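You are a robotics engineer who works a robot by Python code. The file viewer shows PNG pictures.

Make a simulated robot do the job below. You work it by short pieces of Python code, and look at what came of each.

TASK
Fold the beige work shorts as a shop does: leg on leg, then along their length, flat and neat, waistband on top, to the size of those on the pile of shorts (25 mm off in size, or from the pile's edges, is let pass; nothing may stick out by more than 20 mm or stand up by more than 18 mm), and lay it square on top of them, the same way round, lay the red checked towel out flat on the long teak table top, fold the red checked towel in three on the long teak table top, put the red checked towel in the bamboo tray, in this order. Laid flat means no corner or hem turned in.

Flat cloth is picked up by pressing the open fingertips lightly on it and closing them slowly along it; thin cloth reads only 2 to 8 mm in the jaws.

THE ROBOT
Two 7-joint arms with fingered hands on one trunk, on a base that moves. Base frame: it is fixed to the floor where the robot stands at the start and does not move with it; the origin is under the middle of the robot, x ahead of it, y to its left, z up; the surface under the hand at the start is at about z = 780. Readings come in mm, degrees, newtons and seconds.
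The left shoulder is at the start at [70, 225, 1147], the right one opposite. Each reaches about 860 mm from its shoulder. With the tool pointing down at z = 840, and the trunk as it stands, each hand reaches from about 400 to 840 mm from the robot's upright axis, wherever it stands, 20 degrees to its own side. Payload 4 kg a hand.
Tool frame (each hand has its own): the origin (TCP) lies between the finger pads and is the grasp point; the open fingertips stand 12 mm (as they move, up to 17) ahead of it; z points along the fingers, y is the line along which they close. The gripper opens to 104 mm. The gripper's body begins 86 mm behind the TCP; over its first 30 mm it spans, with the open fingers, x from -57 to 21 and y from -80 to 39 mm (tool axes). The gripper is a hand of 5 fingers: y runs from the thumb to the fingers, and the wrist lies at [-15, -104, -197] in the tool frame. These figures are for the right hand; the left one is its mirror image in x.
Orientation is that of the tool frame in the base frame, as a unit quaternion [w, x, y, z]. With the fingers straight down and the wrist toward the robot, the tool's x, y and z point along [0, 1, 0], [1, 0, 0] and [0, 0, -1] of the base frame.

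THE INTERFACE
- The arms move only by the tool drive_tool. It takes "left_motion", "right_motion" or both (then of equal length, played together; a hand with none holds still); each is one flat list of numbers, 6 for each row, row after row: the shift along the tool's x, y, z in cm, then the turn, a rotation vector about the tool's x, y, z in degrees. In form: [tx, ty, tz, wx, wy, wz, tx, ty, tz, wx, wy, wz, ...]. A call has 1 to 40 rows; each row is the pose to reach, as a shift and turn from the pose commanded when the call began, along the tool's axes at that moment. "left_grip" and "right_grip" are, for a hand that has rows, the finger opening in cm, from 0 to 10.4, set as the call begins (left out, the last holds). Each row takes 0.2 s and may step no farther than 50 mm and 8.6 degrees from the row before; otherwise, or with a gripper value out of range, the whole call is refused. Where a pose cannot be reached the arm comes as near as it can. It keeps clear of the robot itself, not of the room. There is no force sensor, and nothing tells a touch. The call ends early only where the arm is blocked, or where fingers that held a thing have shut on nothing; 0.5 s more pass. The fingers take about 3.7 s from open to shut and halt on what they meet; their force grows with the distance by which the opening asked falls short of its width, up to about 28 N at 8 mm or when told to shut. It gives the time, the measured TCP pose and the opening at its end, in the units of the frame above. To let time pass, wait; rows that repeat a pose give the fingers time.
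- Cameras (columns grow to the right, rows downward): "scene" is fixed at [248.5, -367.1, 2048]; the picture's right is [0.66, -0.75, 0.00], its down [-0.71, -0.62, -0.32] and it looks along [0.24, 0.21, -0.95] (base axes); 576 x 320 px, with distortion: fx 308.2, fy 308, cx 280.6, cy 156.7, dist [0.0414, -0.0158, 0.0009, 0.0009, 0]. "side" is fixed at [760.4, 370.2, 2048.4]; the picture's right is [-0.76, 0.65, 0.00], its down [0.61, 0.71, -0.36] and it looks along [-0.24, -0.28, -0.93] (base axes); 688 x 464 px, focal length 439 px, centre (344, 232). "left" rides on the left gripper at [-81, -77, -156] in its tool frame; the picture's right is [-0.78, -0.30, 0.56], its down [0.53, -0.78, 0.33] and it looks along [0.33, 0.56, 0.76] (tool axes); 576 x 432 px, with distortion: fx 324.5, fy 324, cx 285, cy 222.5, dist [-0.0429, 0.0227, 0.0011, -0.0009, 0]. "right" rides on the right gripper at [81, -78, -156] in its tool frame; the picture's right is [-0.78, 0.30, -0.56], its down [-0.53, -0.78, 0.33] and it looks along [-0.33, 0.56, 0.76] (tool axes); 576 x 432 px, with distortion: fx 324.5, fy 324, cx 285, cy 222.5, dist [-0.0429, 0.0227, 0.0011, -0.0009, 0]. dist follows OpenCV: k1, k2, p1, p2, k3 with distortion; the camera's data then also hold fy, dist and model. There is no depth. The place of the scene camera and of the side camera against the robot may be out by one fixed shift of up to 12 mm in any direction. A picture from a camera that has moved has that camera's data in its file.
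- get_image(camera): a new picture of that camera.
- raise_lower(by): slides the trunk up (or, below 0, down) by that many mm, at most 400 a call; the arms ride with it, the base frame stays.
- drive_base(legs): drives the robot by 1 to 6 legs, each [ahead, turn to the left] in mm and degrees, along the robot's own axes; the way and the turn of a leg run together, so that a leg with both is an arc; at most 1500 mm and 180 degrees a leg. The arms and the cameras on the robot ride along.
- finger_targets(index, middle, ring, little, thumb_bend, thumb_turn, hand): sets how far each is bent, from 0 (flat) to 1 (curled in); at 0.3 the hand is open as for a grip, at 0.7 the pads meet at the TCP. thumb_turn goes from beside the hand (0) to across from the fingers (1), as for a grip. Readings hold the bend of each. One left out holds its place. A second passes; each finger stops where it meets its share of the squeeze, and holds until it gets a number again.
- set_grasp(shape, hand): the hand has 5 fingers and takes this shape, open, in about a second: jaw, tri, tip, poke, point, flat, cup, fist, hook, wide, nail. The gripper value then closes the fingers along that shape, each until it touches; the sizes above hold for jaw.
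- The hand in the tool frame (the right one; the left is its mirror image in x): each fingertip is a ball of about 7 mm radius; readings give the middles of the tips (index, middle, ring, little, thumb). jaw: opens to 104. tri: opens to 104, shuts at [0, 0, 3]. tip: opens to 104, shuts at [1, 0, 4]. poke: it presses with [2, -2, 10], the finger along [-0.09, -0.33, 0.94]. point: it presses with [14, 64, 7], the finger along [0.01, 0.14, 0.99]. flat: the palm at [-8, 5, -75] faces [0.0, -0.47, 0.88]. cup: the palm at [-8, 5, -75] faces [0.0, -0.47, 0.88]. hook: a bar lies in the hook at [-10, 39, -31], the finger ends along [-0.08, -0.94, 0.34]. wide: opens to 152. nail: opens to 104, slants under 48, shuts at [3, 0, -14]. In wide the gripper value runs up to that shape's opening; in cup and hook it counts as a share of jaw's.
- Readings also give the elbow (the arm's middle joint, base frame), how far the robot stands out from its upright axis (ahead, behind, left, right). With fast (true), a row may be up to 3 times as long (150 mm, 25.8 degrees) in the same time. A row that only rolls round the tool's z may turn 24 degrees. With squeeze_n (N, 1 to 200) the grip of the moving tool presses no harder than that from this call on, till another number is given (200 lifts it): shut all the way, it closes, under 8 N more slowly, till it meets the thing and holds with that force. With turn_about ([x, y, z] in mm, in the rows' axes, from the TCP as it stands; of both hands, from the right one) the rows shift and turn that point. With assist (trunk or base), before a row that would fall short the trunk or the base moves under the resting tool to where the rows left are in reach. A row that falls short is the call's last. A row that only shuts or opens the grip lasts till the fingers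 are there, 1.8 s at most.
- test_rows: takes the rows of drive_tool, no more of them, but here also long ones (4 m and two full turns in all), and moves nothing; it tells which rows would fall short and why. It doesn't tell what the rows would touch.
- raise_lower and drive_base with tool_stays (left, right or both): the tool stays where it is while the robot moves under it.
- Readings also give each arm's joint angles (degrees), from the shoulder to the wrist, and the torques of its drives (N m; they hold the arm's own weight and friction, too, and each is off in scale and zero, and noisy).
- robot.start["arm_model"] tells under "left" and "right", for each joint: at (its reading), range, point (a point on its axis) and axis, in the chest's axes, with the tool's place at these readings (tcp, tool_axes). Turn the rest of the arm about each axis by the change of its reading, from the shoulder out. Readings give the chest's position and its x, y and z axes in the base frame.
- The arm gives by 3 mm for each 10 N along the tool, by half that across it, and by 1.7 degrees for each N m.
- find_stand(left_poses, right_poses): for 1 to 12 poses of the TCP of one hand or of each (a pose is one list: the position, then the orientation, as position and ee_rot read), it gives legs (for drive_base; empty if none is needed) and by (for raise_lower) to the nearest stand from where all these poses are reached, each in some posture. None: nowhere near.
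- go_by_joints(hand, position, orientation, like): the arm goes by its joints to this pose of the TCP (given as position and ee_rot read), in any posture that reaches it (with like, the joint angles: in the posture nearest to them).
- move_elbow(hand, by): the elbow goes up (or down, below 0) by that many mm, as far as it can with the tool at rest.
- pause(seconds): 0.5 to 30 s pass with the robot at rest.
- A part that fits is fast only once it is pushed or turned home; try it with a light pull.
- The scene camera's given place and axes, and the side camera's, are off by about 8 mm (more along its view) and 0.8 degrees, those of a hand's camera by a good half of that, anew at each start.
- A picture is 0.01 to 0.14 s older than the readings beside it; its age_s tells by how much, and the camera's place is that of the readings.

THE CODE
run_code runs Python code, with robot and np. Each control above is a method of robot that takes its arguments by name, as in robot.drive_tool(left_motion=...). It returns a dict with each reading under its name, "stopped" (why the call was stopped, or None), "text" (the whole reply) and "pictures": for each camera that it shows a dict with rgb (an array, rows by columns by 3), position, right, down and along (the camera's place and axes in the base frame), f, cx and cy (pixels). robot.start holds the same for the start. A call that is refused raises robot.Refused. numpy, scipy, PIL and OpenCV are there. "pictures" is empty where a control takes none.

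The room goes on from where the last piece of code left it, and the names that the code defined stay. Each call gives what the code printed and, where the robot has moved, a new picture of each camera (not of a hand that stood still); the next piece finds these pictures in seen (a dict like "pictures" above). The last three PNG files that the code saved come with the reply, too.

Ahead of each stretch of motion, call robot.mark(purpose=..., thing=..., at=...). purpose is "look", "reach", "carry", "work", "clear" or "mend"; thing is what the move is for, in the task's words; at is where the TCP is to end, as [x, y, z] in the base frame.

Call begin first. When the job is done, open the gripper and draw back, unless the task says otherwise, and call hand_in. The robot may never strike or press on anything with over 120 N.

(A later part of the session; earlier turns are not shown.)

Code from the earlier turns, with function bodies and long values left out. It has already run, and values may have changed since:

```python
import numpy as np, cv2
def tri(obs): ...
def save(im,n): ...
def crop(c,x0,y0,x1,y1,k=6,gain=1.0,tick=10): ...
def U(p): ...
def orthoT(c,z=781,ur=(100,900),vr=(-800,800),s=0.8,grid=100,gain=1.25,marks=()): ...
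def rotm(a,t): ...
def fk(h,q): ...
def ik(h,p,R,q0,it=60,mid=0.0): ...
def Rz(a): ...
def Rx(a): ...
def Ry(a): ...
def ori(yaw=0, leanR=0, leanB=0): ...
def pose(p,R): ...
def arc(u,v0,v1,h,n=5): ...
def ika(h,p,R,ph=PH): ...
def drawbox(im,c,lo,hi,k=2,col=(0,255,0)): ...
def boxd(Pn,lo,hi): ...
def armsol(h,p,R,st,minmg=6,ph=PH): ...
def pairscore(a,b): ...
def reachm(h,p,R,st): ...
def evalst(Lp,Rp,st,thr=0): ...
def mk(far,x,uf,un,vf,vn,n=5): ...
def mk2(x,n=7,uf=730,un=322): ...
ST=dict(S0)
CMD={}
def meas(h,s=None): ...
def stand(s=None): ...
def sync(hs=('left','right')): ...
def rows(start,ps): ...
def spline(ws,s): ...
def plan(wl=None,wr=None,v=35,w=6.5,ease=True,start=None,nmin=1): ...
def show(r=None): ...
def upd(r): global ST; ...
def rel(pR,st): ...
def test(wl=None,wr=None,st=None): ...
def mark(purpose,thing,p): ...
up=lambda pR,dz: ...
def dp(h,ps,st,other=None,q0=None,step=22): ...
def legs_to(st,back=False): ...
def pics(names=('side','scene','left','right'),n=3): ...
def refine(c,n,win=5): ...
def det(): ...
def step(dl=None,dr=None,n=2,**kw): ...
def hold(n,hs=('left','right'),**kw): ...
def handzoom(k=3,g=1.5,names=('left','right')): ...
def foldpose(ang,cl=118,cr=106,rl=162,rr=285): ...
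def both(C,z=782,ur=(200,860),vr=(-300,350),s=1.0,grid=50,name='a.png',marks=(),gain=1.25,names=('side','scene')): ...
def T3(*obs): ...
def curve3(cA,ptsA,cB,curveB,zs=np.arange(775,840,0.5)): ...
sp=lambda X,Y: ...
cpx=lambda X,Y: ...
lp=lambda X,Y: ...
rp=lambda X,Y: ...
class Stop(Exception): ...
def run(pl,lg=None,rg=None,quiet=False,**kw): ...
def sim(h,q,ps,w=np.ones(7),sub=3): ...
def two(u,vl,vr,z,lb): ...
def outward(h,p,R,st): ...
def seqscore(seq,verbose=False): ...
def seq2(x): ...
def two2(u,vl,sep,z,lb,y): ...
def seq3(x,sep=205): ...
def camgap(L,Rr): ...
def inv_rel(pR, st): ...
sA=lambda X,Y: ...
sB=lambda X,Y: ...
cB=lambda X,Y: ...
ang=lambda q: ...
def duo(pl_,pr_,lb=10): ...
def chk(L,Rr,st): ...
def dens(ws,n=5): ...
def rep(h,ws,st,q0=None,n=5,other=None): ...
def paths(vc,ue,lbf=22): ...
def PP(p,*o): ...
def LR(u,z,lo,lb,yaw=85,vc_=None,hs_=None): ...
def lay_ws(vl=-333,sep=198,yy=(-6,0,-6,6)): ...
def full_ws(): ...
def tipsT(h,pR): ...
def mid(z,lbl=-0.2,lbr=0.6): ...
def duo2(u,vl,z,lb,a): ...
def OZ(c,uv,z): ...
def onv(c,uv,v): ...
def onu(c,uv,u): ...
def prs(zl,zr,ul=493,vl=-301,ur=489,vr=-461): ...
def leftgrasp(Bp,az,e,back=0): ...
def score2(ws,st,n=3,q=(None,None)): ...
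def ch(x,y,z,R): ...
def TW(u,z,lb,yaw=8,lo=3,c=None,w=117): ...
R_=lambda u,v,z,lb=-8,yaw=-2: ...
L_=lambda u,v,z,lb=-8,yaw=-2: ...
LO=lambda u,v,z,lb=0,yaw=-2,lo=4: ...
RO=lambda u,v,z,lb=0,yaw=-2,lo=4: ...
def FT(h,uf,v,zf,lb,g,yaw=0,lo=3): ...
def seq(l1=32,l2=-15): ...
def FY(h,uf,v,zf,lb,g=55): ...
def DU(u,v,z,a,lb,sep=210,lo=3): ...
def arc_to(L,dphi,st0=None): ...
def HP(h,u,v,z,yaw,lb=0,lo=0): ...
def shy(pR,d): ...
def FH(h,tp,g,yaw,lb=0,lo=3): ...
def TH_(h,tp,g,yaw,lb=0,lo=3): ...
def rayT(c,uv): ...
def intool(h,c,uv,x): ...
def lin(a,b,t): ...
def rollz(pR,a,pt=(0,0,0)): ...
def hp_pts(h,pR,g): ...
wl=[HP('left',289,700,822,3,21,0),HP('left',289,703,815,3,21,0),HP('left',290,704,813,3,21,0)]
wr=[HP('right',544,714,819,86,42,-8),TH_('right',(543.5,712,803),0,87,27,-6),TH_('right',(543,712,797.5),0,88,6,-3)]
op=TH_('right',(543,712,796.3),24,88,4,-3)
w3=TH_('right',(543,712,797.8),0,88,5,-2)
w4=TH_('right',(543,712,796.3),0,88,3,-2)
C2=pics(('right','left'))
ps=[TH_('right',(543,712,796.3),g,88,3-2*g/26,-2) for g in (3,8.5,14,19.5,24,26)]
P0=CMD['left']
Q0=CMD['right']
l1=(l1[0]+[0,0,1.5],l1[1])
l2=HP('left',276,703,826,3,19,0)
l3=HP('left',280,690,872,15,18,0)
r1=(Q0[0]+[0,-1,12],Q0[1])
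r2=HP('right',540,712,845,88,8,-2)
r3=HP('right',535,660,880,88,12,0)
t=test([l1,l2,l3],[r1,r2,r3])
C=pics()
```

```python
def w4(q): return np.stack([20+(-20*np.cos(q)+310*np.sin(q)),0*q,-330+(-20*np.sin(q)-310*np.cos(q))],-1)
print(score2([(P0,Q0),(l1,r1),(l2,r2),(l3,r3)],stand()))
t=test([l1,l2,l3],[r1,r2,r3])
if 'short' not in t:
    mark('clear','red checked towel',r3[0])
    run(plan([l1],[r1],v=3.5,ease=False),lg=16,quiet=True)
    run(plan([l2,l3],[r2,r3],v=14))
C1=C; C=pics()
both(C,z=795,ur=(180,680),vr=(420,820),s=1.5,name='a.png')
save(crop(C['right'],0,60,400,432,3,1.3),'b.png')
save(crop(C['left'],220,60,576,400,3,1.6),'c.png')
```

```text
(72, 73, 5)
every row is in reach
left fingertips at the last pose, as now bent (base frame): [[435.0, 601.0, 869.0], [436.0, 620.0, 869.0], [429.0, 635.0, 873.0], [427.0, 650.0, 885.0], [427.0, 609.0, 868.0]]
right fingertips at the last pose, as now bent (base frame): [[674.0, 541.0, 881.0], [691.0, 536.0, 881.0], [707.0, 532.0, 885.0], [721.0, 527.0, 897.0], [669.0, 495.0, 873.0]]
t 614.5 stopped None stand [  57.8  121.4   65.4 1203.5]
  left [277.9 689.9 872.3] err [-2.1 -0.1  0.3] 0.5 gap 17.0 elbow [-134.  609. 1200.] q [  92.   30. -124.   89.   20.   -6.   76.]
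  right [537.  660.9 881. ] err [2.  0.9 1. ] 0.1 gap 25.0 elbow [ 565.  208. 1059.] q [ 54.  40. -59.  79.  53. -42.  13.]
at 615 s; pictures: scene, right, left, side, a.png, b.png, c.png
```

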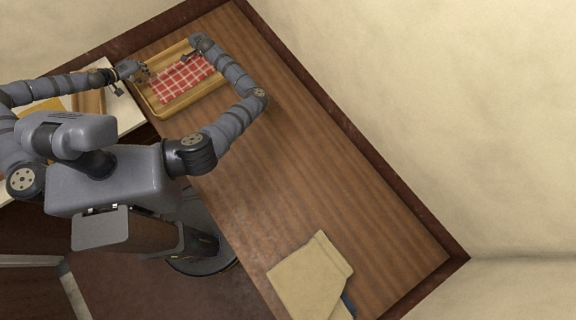

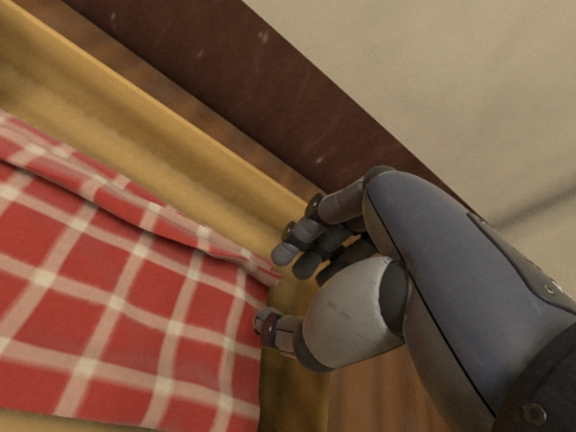

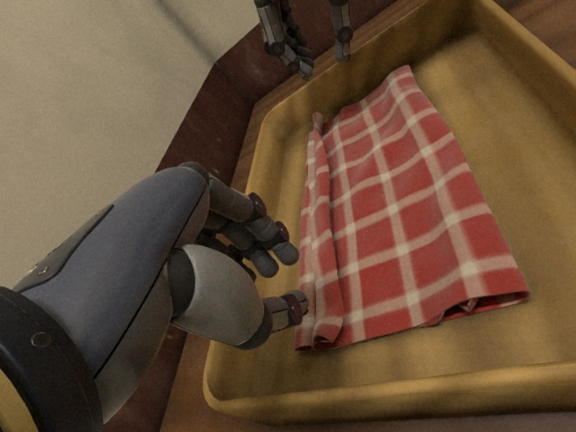

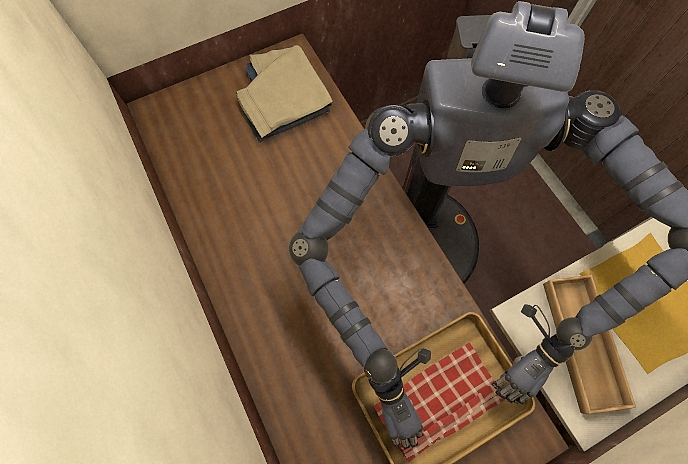

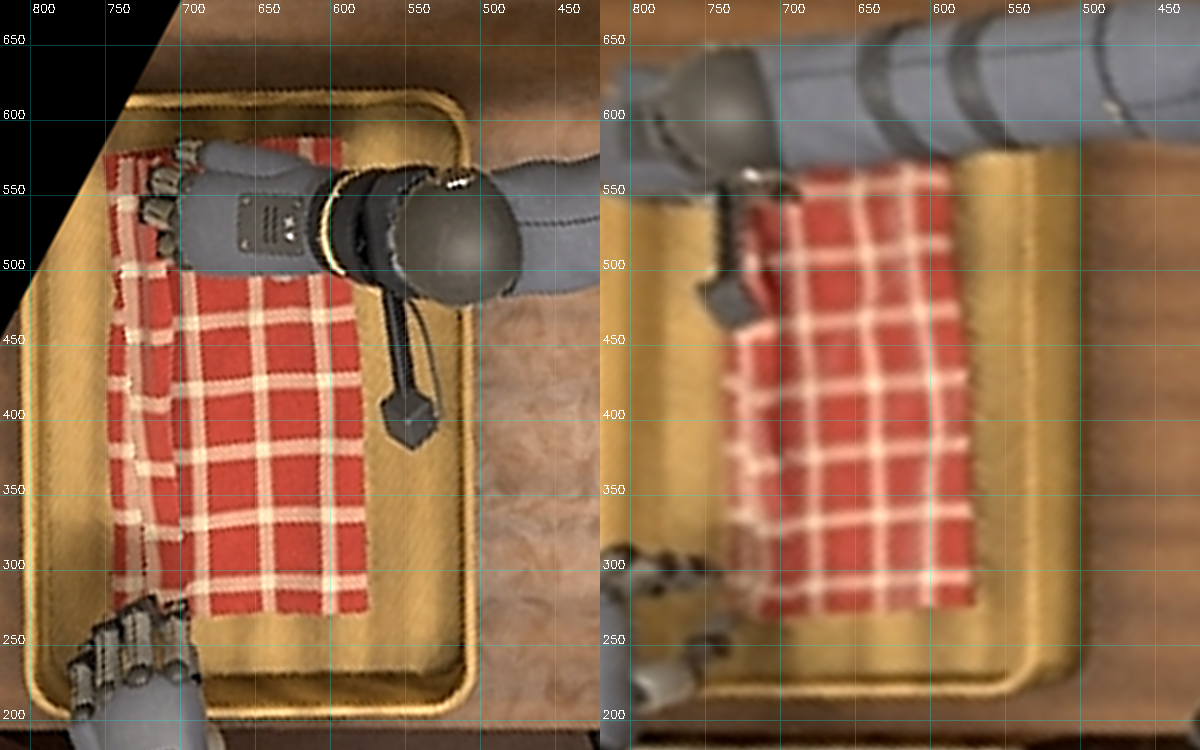

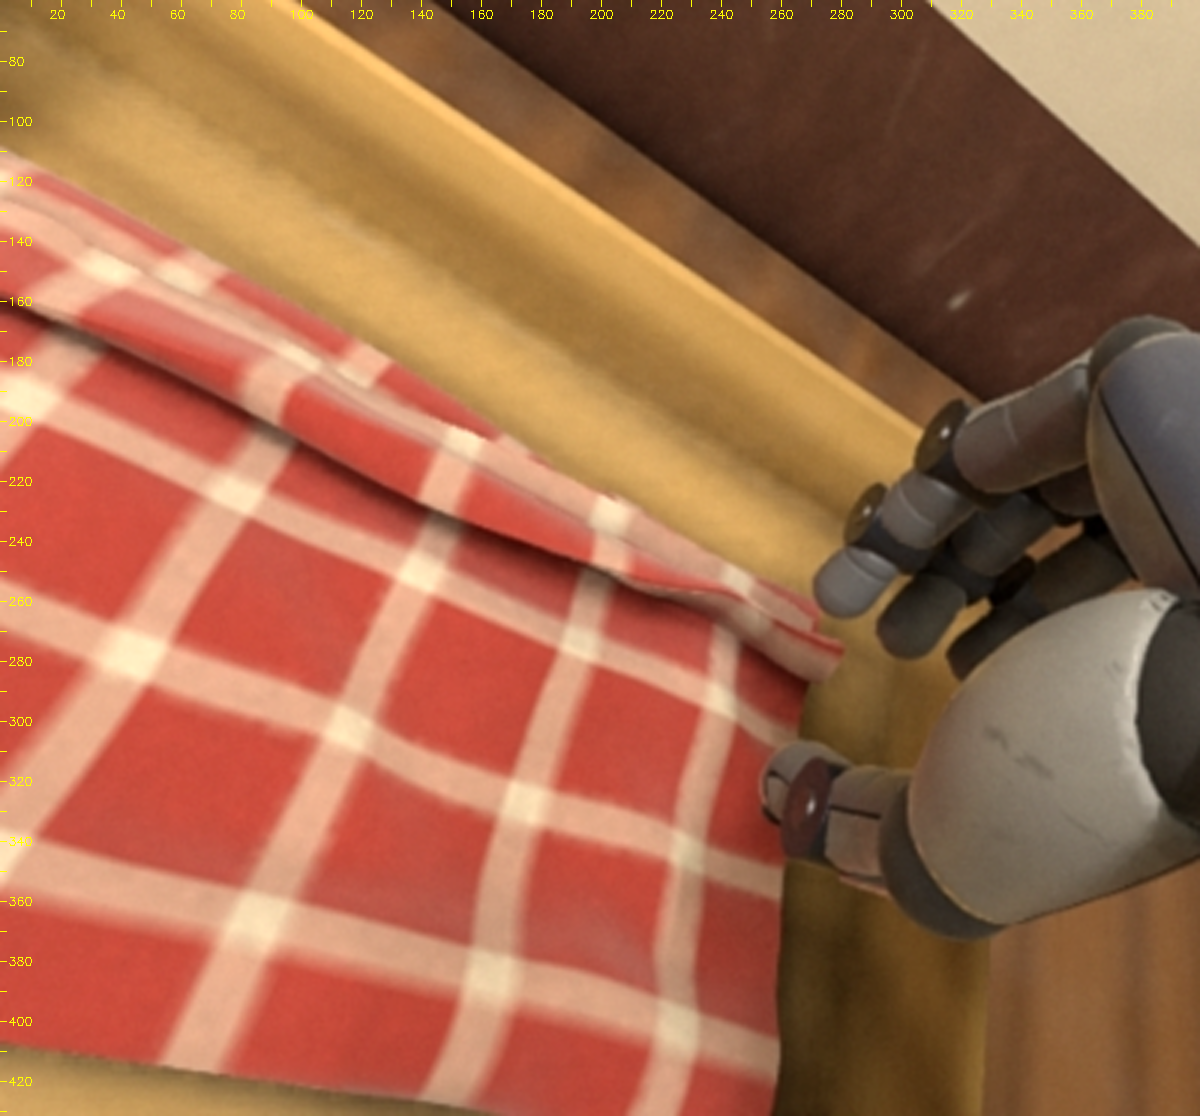

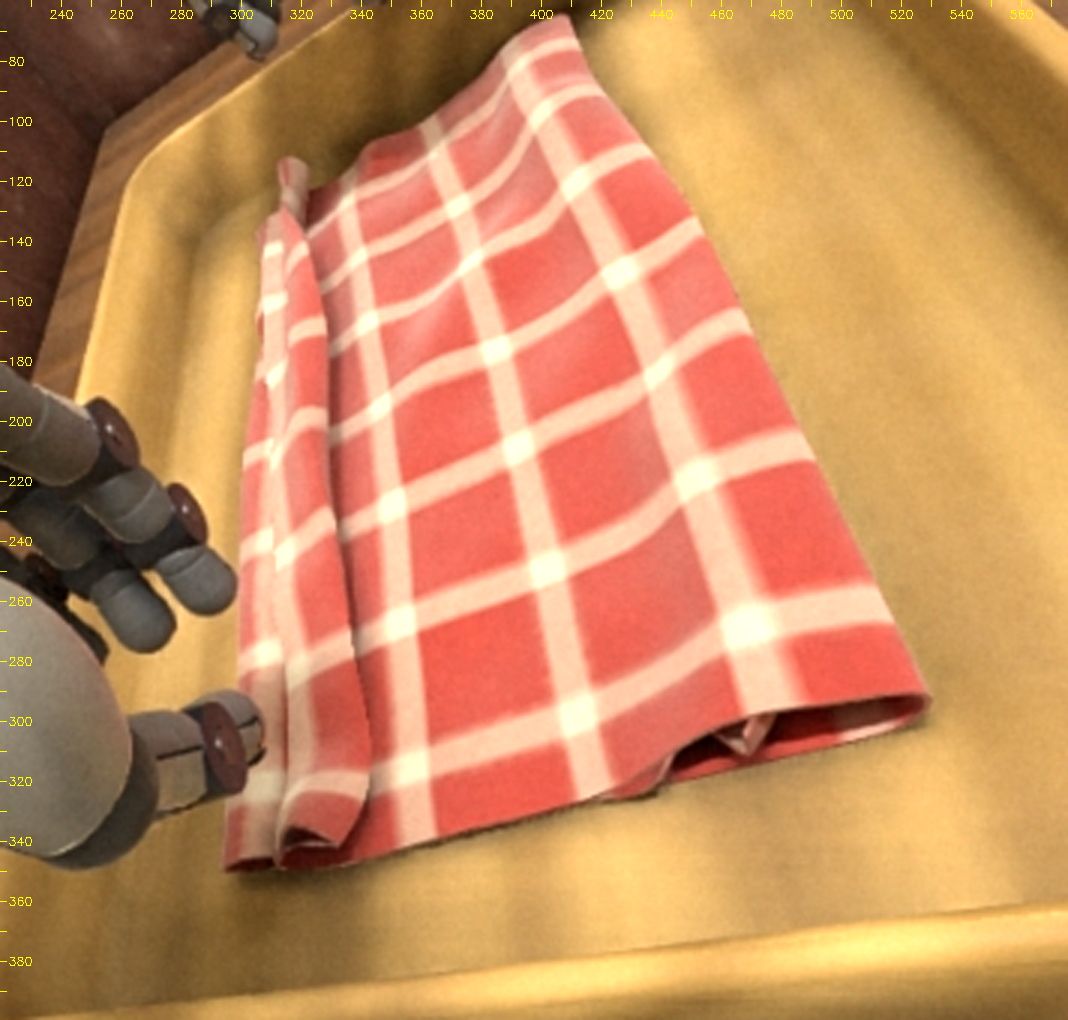

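```python
sync()
save(crop(C['left'],280,270,400,360,9,1.7),'b.png')
save(crop(C['left'],400,260,540,340,8,1.7),'c.png')
# stripe crossings seen by left, right and side cameras
Ls={'3-2':(353,267),'3-3':(350,228),'3-4':(346,195),'3-5':(342,168),'3-6':(339,146),'3-7':(336,127),
    '4-4':(393,209),'4-5':(385,176),'4-6':(377,147),'4-7':(372,128),'5-5':(439,184),'5-6':(427,150),'5-7':(412,121)}
Rs={'3-3':(10,193),'3-4':(80,224),'3-5':(140,251),'3-6':(192,274),'3-7':(239,293),'4-4':(43,279),'4-5':(116,303),'4-6':(174,327),'4-7':(228,344),'5-5':(86,366),'5-6':(164,385),'5-7':(226,401)}
for k,v in Rs.items():
    best=min(((tri([(C['left'],a),(C['right'],v)])[1][0],kk) for kk,a in Ls.items() if kk[0]==k[0]))
    print(k,best,U(tri([(C['left'],Ls[best[1]]),(C['right'],v)])[0]).round(0))
for nm,a,b in [('nose4',(327,198),(88,197)),('nose5',(327,169),(146,227)),('nose6',(321,143),(199,249)),('hem4',(311,211),(101,179)),('hem5',(311,184),(154,207)),('hem6',(311,160),(203,231)),('hem7',(311,142),(245,253)),('tipR',(316,114),(278,281))]:
    print(nm,end=' '); T3((C['left'],a),(C['right'],b))
```

```text
3-3 (0.2, '3-3') [374. 686. 789.]
3-4 (0.4, '3-4') [418. 688. 790.]
3-5 (0.2, '3-5') [462. 691. 790.]
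3-6 (0.2, '3-6') [505. 694. 790.]
3-7 (0.7, '3-7') [548. 697. 791.]
4-4 (0.3, '4-5') [422. 645. 788.]
4-5 (0.3, '4-6') [465. 648. 792.]
4-6 (0.1, '4-7') [508. 651. 788.]
4-7 (3.3, '4-7') [567. 667. 752.]
5-5 (0.0, '5-7') [468. 606. 800.]
5-6 (4.0, '5-7') [523. 616. 763.]
5-7 (8.8, '5-7') [596. 628. 715.]
nose4 [413.  703.7 801. ] [0.2, 0.2]
nose5 [456.3 703.2 802.7] [0.6, 0.6]
nose6 [497.7 705.4 809.8] [0.7, 0.7]
hem4 [410.8 726.9 795.8] [0.3, 0.3]
hem5 [453.7 728.7 795.8] [0.3, 0.3]
hem6 [497.4 730.6 797. ] [1.0, 1.0]
hem7 [541.1 734.5 794.3] [1.2, 1.2]
tipR [573.2 716.  808.6] [0.2, 0.2]
at 615 s; pictures: b.png, c.png
```

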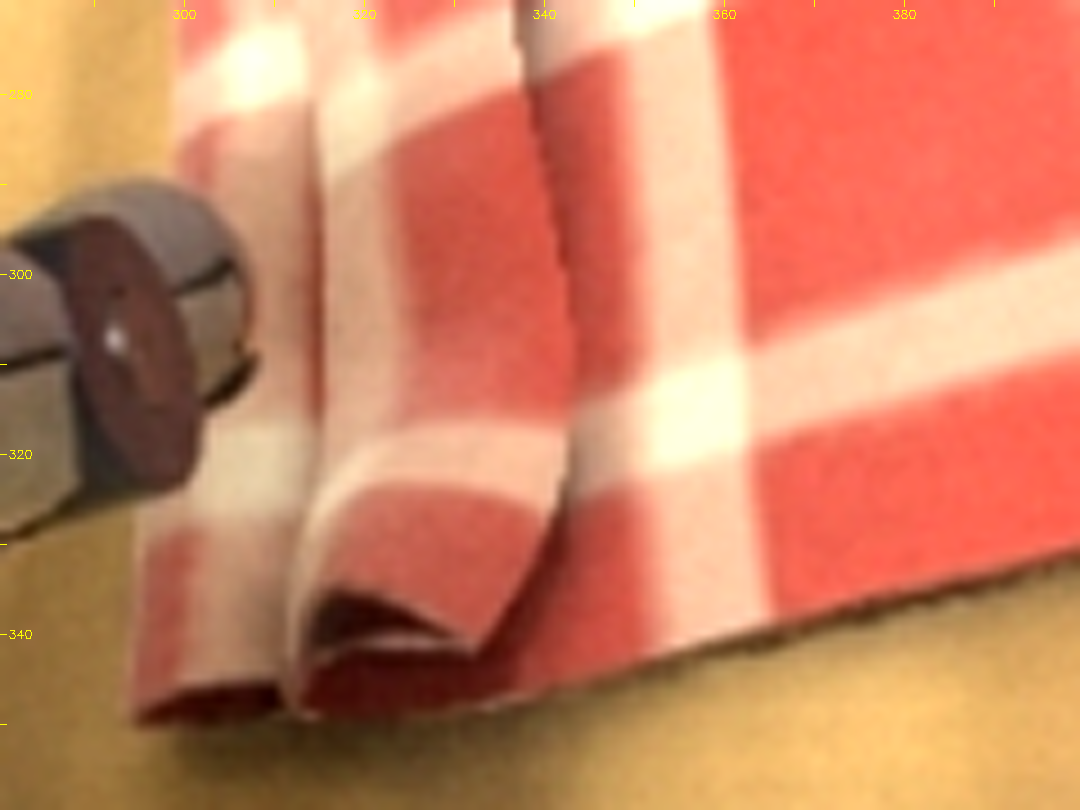

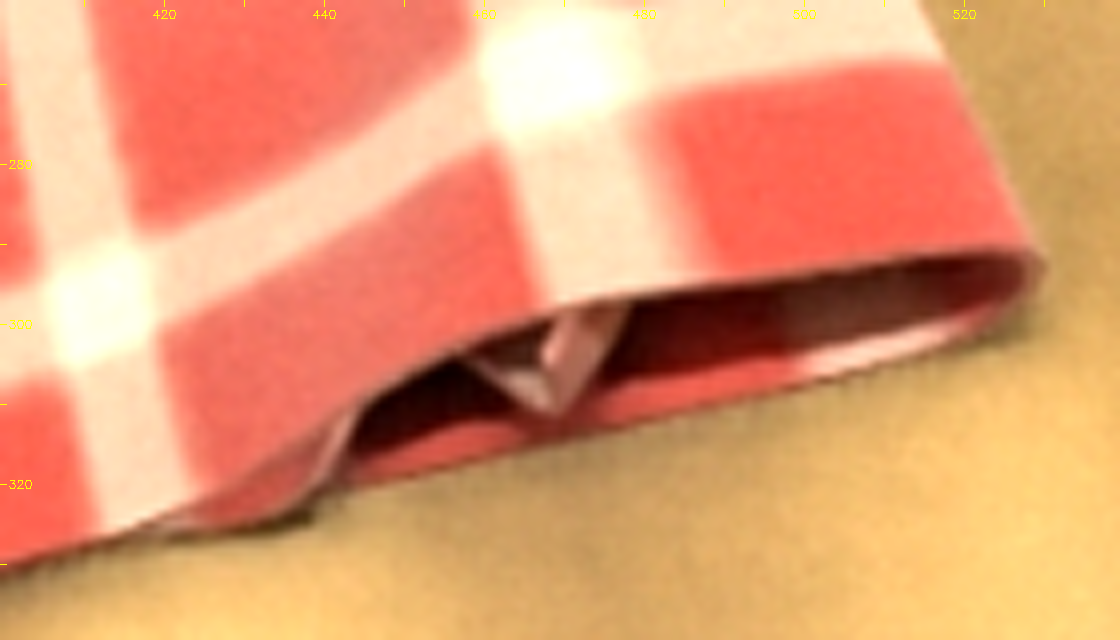

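```python
data=[(37.8,(58,10,6),(332.6,722.5,846.3),[(352,741,847),(338,749,847),(324,758,848),(319,699,838)]),
(54.4,(56,43,7),(364,460.6,827.6),[(385,480,849),(371,490,848),(357,500,848),(351,441,801)]),
(70.1,(58,43,5),(388.3,494.7,864.6),[(411,518,890),(397,529,889),(382,537,892),(373,470,833)]),
(60.9,(56,50,6),(396.8,494.5,874.5),[(417,513,902),(404,524,900),(389,533,901),(385,476,843)]),
(27.5,(51,4,3),(329.5,726.1,805.7),[(347.5,738.8,803.5),(334.3,749,802.6),(321.7,759,805.3),(315.8,709.2,801.2)])]
for g,o,p,T in sorted(data): print(g,((np.array(T)-p)@HP('left',0,0,0,*o)[1]).round(1).tolist())
print(np.round(ST['left_fingertips'],1).tolist(),np.round(ST['right_fingertips'],1).tolist())
def stroke(h,u,vt,zt,vf,zf,yaw,lo):
    g=vf-vt-15; lb=np.degrees(np.arcsin((zf-zt+1.5)/(g+15)))
    return TH_(h,(u,vt,zt),g,yaw,lb,lo),g,lb
for vt,vfl,vfr in [(662,707,722),(662,749,755)]:
    L,gl,lbl=stroke('left',328,vt,796.5,vfl,800.5,87,7); Rg,gr,lbr=stroke('right',520,vt+10,796.5,vfr,800.5,93,7)
    print(gl,lbl,gr,lbr,camgap(L,Rg),reachm('left',*L,stand()),reachm('right',*Rg,stand()),score2([(L,Rg),(L,Rg)],stand(),n=1))
```

```text
27.5 [[-5.8, 21.0, 4.0], [10.9, 20.6, 4.0], [26.8, 20.6, 0.4], [0.2, -22.0, 3.0]]
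37.8 [[-6.2, 25.7, 4.5], [9.8, 25.1, 2.7], [26.3, 25.5, 0.0], [-0.6, -28.2, 3.5]]
54.4 [[-6.1, 34.9, 4.1], [11.1, 34.6, 3.0], [28.2, 34.9, 1.3], [0.2, -35.3, 3.4]]
60.9 [[-6.1, 38.2, 3.4], [11.0, 37.8, 4.3], [28.3, 38.0, 1.1], [-0.2, -38.2, 3.5]]
70.1 [[-6.6, 40.6, 3.7], [11.2, 41.3, 4.2], [27.8, 42.5, -0.3], [0.2, -42.8, 3.3]]
[[-5.6, 15.0, 4.1], [11.1, 15.2, 4.1], [28.2, 16.0, 0.7], [43.3, 18.0, -13.1], [-0.2, -16.1, 2.6]] [[6.3, 19.6, 3.7], [-11.6, 20.0, 3.6], [-28.3, 21.2, 0.0], [-43.1, 22.3, -12.6], [0.4, -20.3, 3.4]]
30 7.020370749121085 35 6.315315569357383 78.86723314777986 94.52057520955793 35.32702516315294 (56, 29, 35)
72 3.6245640211127887 68 3.7994923803280733 75.15213079251662 78.69169926480197 17.58788159591586 (57, 25, 18)
at 615 s; pictures: none, as the robot has not moved
```

```python
def stroke(h,u,vt,zt,vf,zf,yaw,lo):
    g=vf-vt-15; lb=np.degrees(np.arcsin((zf-zt+0.7)/(g+15)))
    return TH_(h,(u,vt,zt),g,yaw,lb,lo)
def up(pR,dz,du=0,dv=0): return (pR[0]+[du,dv,dz],pR[1])
SL=lambda vf,zt=796.3,zf=802: stroke('left',328,662,zt,vf,zf,87,7)
SR=lambda vf,zt=796.3,zf=802: stroke('right',520,674,zt,vf,zf,93,7)
wl=[HP('left',312,685,862,55,12,5),up(SL(707),26),SL(707)]
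wr=[HP('right',528,685,862,91,10,4),up(SR(720),26),SR(720)]
print(score2([(CMD['left'],CMD['right'])]+list(zip(wl,wr)),stand()),[round(camgap(a,b)) for a,b in zip(wl,wr)])
t=test(wl,wr)
if 'short' not in t:
    mark('mend','red checked towel',wr[-1][0])
    run(plan(wl[:2],wr[:2],v=25,w=7),lg=30,rg=31,quiet=True)
    run(plan(wl[2:],wr[2:],v=7,w=4))
print(tipsT('left',meas('left')).round(1),tipsT('right',meas('right')).round(1))
C1=C; C=pics()
save(np.hstack([crop(C['left'],230,130,480,380,3,1.5),crop(C['right'],100,130,350,380,3,1.4)]),'b.png')
both(C,z=795,ur=(180,680),vr=(420,820),s=1.5,name='a.png')
```

```text
(56, 29, 38) [157, 79, 79]
every row is in reach
left fingertips at the last pose, as now bent (base frame): [[488.0, 603.0, 802.0], [472.0, 608.0, 800.0], [456.0, 614.0, 802.0], [440.0, 619.0, 812.0], [474.0, 575.0, 798.0]]
right fingertips at the last pose, as now bent (base frame): [[663.0, 580.0, 802.0], [680.0, 577.0, 800.0], [697.0, 575.0, 802.0], [713.0, 571.0, 812.0], [662.0, 539.0, 796.0]]
t 619.4 stopped None stand [  57.6  121.2   65.4 1203.9]
  left [329.  684.9 803.7] err [0.1 0.6 1.2] 0.2 gap 30.4 elbow [   0.  572. 1108.] q [  74.    6. -109.   74.   31.  -71.  115.]
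  right [520.  696.7 803.3] err [ 0.8 -0.1  0.8] 0.3 gap 30.0 elbow [ 517.  267. 1037.] q [ 55.  27. -58.  52.  76. -39. -17.]
[[336.  707.2 803.3]
 [320.2 708.4 801.5]
 [302.3 709.9 803.3]
 [286.4 711.2 813.5]
 [327.4 662.  797.5]] [[512.4 718.5 803.4]
 [529.6 720.3 801. ]
 [546.9 721.  802.9]
 [563.  722.6 813. ]
 [521.2 672.6 796.8]]
at 619 s; pictures: scene, right, left, side, b.png, a.png
```

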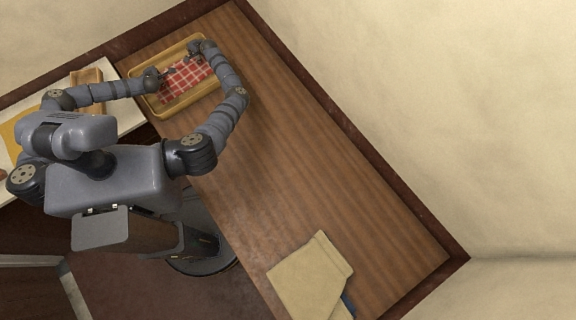

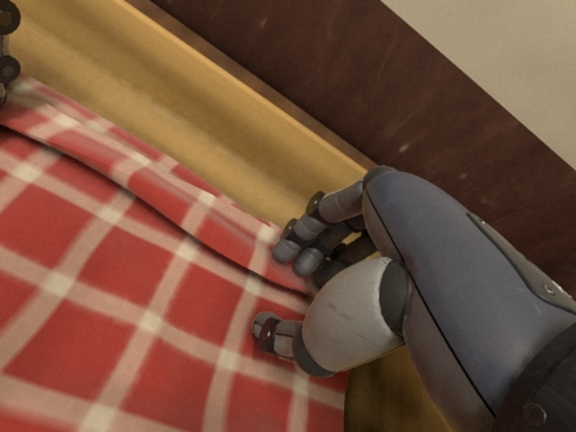

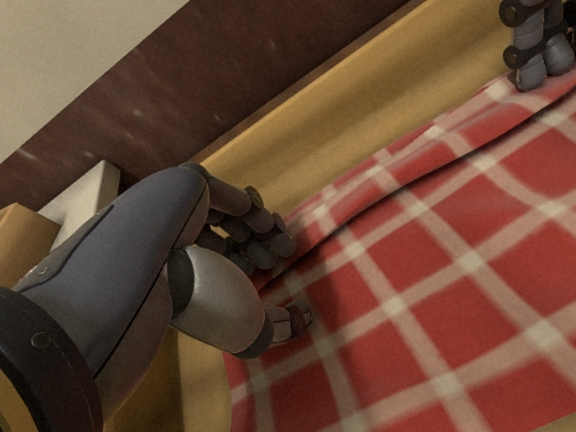

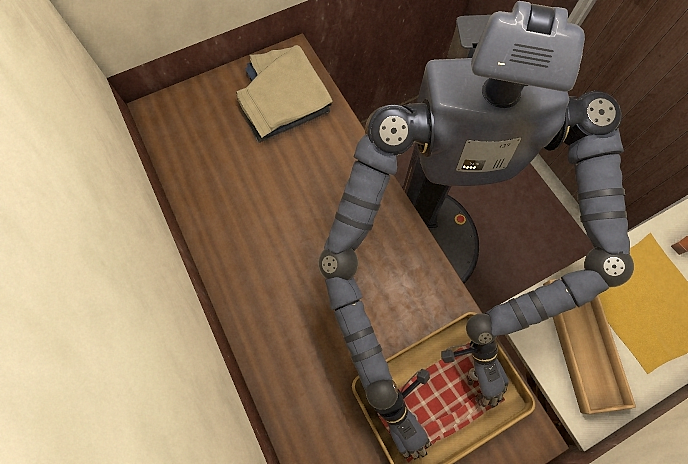

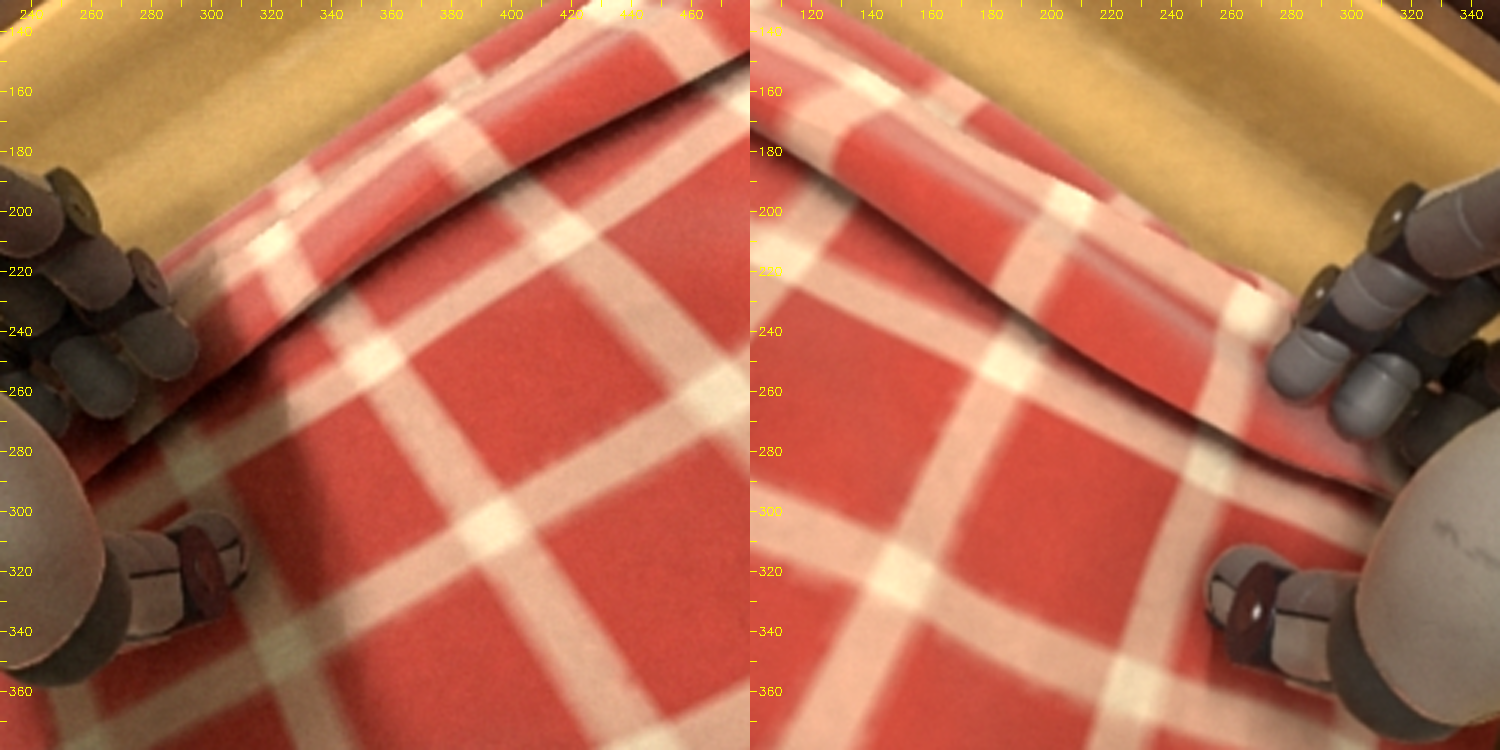

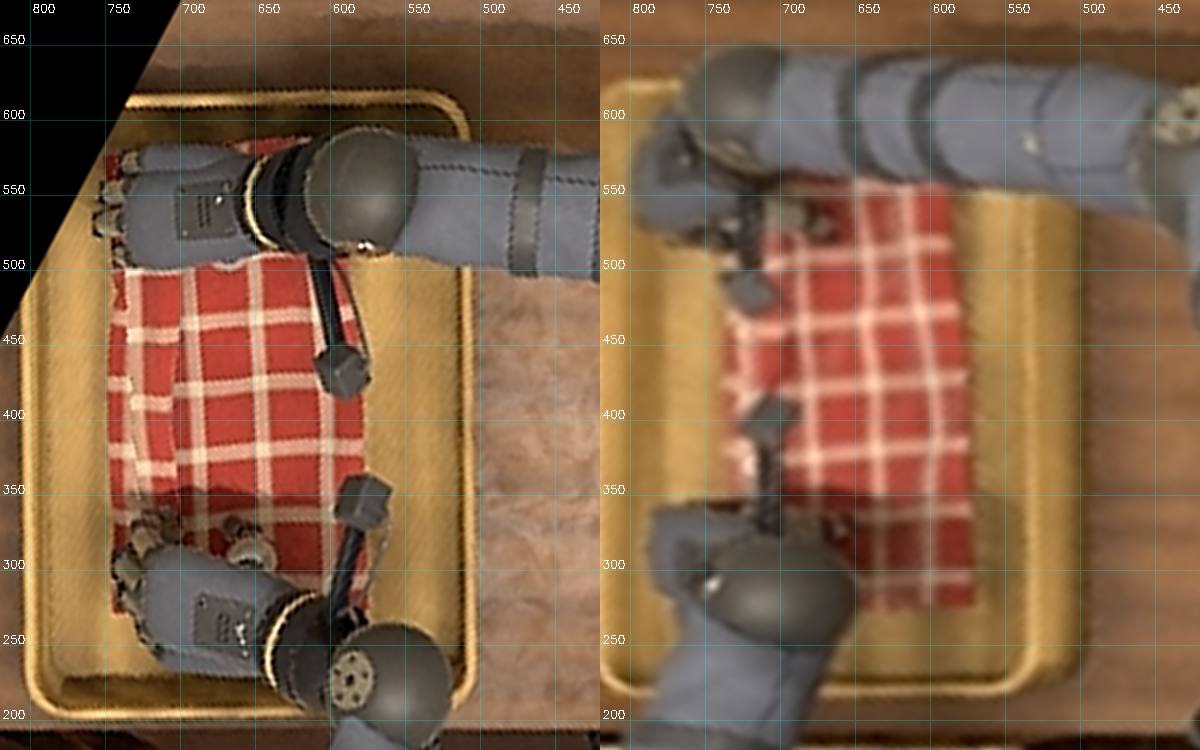

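```python
def openrun(vl0,vl1,vr0,vr1,zl=(796,801.3),zr=(795.8,801.3)):
    n=int(np.ceil(max(vl1-vl0,vr1-vr0)/5.6))+1
    pl={'left':[SL(min(vl1,vl0+5.6*(k-0.4)),*zl) for k in range(1,n+1)],'right':[SR(min(vr1,vr0+5.6*(k-0.4)),*zr) for k in range(1,n+1)]}
    run(pl,lg=vl1-662-15,rg=vr1-674-15)
openrun(707,727,720,738)
print(tipsT('left',meas('left')).round(1),tipsT('right',meas('right')).round(1))
C1=C; C=pics()
save(np.hstack([crop(C['left'],230,130,480,380,3,1.5),crop(C['right'],100,130,350,380,3,1.4)]),'b.png')
both(C,z=795,ur=(180,680),vr=(420,820),s=1.5,name='a.png')
```

```text
t 621.6 stopped None stand [  57.6  121.3   65.4 1203.3]
  left [329.5 695.3 802.6] err [0.1 0.8 0.6] 0.4 gap 48.3 elbow [   1.  573. 1112.] q [  75.    6. -108.   70.   35.  -68.  111.]
  right [518.6 706.  801.9] err [-0.1  0.  -0. ] 0.3 gap 29.6 elbow [ 507.  285. 1044.] q [ 57.  23. -58.  46.  76. -41. -18.]
[[338.2 727.4 802.6]
 [320.9 727.9 799.7]
 [303.4 730.5 802.4]
 [288.5 731.5 812.2]
 [328.1 664.5 797.1]] [[511.1 726.6 800.5]
 [528.1 729.6 798.6]
 [546.1 724.5 800.8]
 [561.7 726.  811.2]
 [519.5 684.5 796. ]]
at 622 s; pictures: scene, right, left, side, b.png, a.png
```

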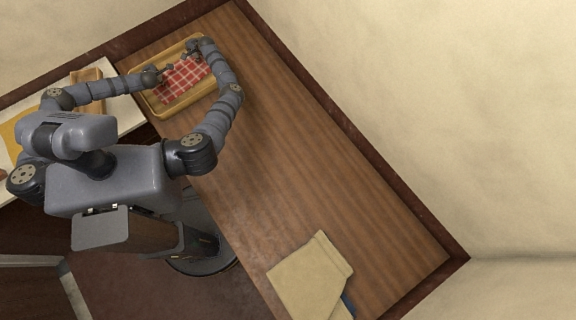

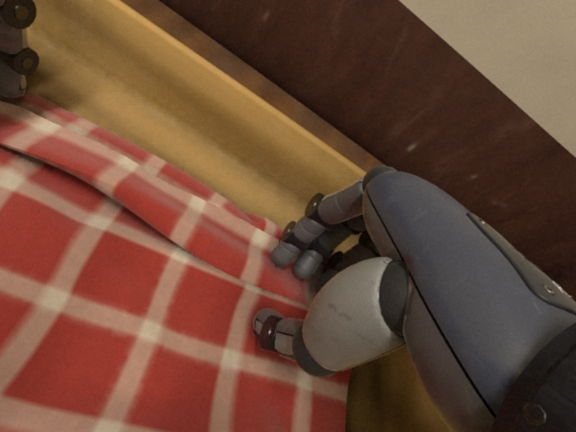

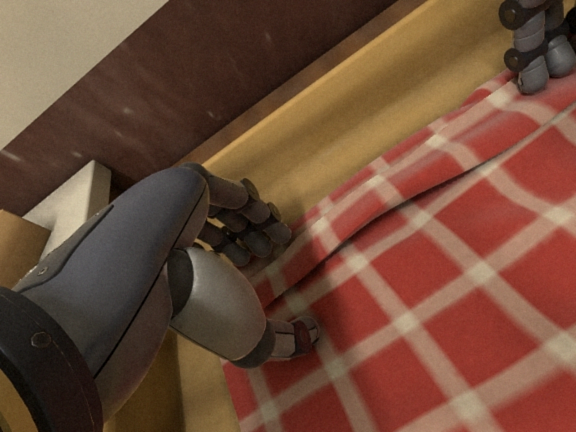

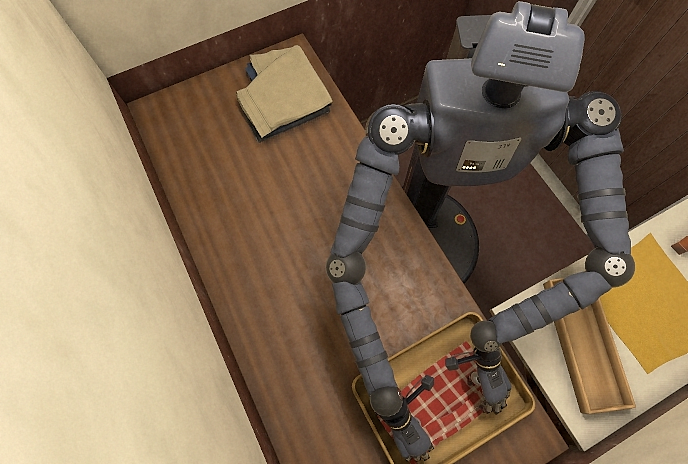

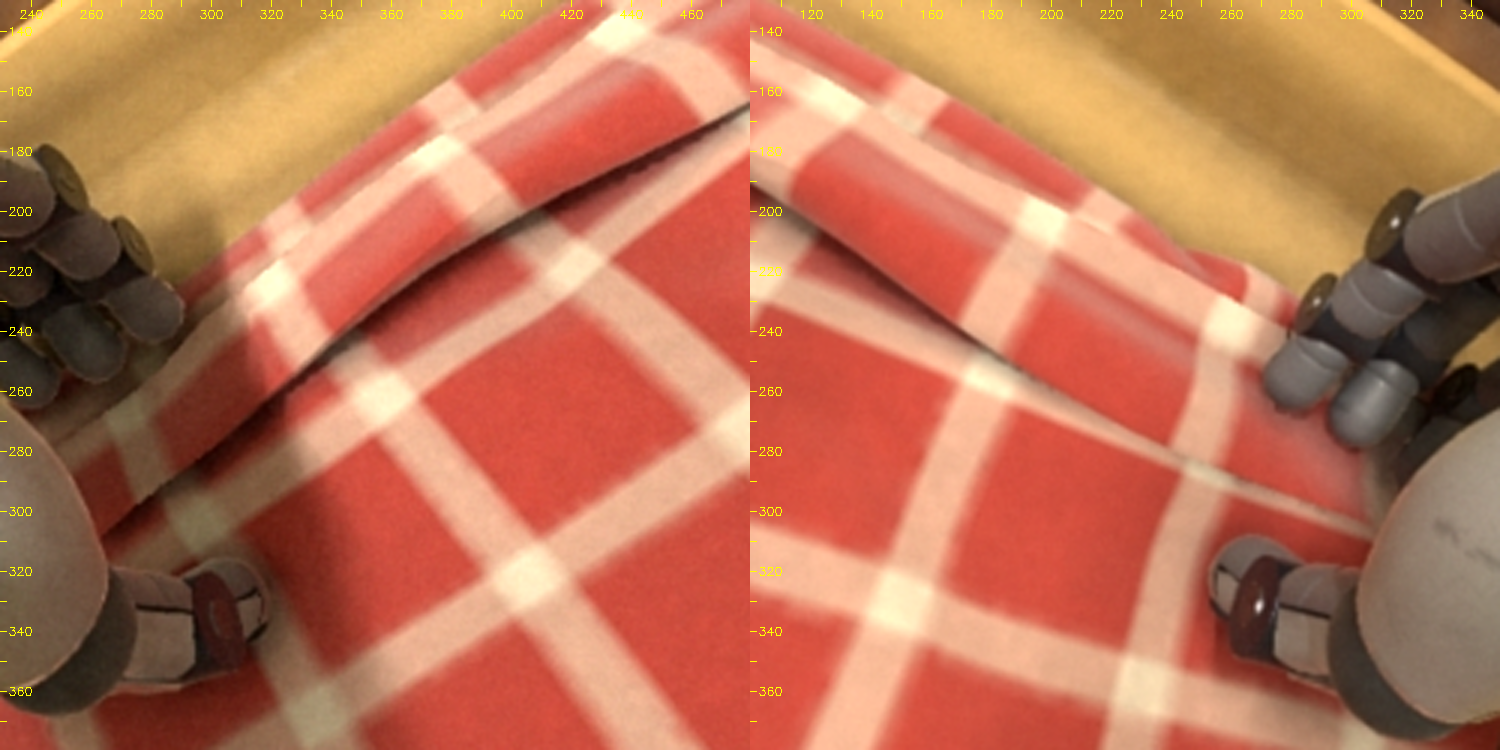

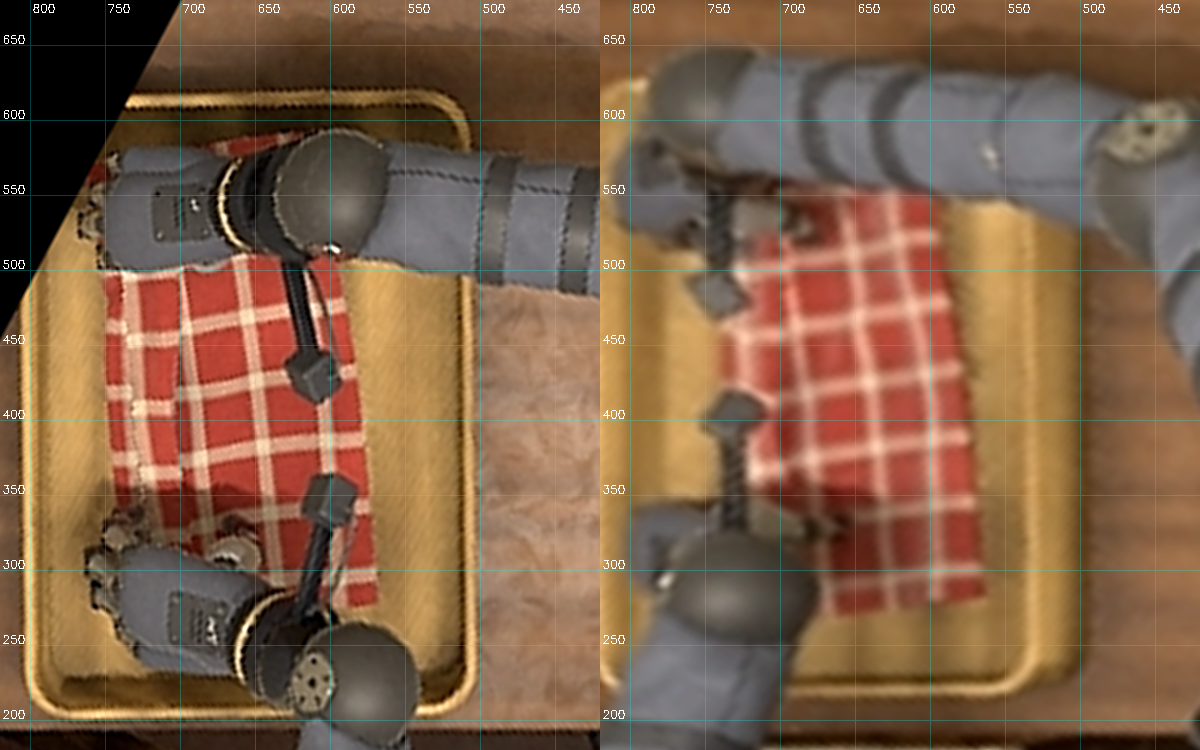

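```python
L0,R0_=CMD['left'],CMD['right']
wl=[up(L0,0,0,-9)]; wr=[up(R0_,0,0,-26)]
t=test(wl,wr)
if 'short' not in t:
    mark('mend','red checked towel',wr[-1][0])
    run(plan(wl,wr,v=7,w=3),rg=30,quiet=True)
wl=[up(CMD['left'],18),HP('left',350,690,868,60,6,-3)]
wr=[up(CMD['right'],18),HP('right',540,630,872,92,8,5)]
print(score2([(CMD['left'],CMD['right'])]+list(zip(wl,wr)),stand()),[round(camgap(a,b)) for a,b in zip(wl,wr)])
t=test(wl,wr)
if 'short' not in t:
    run(plan(wl,wr,v=16,w=6))
C1=C; C=pics()
both(C,z=795,ur=(180,680),vr=(420,820),s=1.5,name='a.png')
save(crop(C['right'],0,60,400,432,3,1.3),'b.png')
save(crop(C['left'],200,60,576,432,3,1.5),'c.png')
```

```text
every row is in reach
left fingertips at the last pose, as now bent (base frame): [[494.0, 620.0, 802.0], [478.0, 625.0, 800.0], [461.0, 631.0, 802.0], [447.0, 635.0, 812.0], [470.0, 560.0, 796.0]]
right fingertips at the last pose, as now bent (base frame): [[659.0, 564.0, 800.0], [675.0, 562.0, 798.0], [691.0, 553.0, 800.0], [708.0, 552.0, 810.0], [657.0, 521.0, 796.0]]
(57, 27, 48) [77, 103]
every row is in reach
left fingertips at the last pose, as now bent (base frame): [[526.0, 610.0, 867.0], [514.0, 622.0, 868.0], [502.0, 634.0, 873.0], [492.0, 643.0, 886.0], [478.0, 567.0, 862.0]]
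right fingertips at the last pose, as now bent (base frame): [[669.0, 512.0, 871.0], [685.0, 509.0, 870.0], [702.0, 505.0, 872.0], [718.0, 502.0, 883.0], [666.0, 467.0, 866.0]]
t 625.6 stopped None stand [  57.9  121.5   65.4 1204.1]
  left [350.8 690.4 868.1] err [0.8 0.4 0.1] 0.2 gap 50.0 elbow [  -5.  587. 1167.] q [  85.    8. -110.   76.   43.  -60.   85.]
  right [540.2 629.7 871.6] err [ 0.2 -0.3 -0.4] 0.2 gap 29.2 elbow [ 575.  190. 1064.] q [ 54.  44. -58.  78.  69. -44.  -0.]
at 626 s; pictures: scene, right, left, side, a.png, b.png, c.png
```

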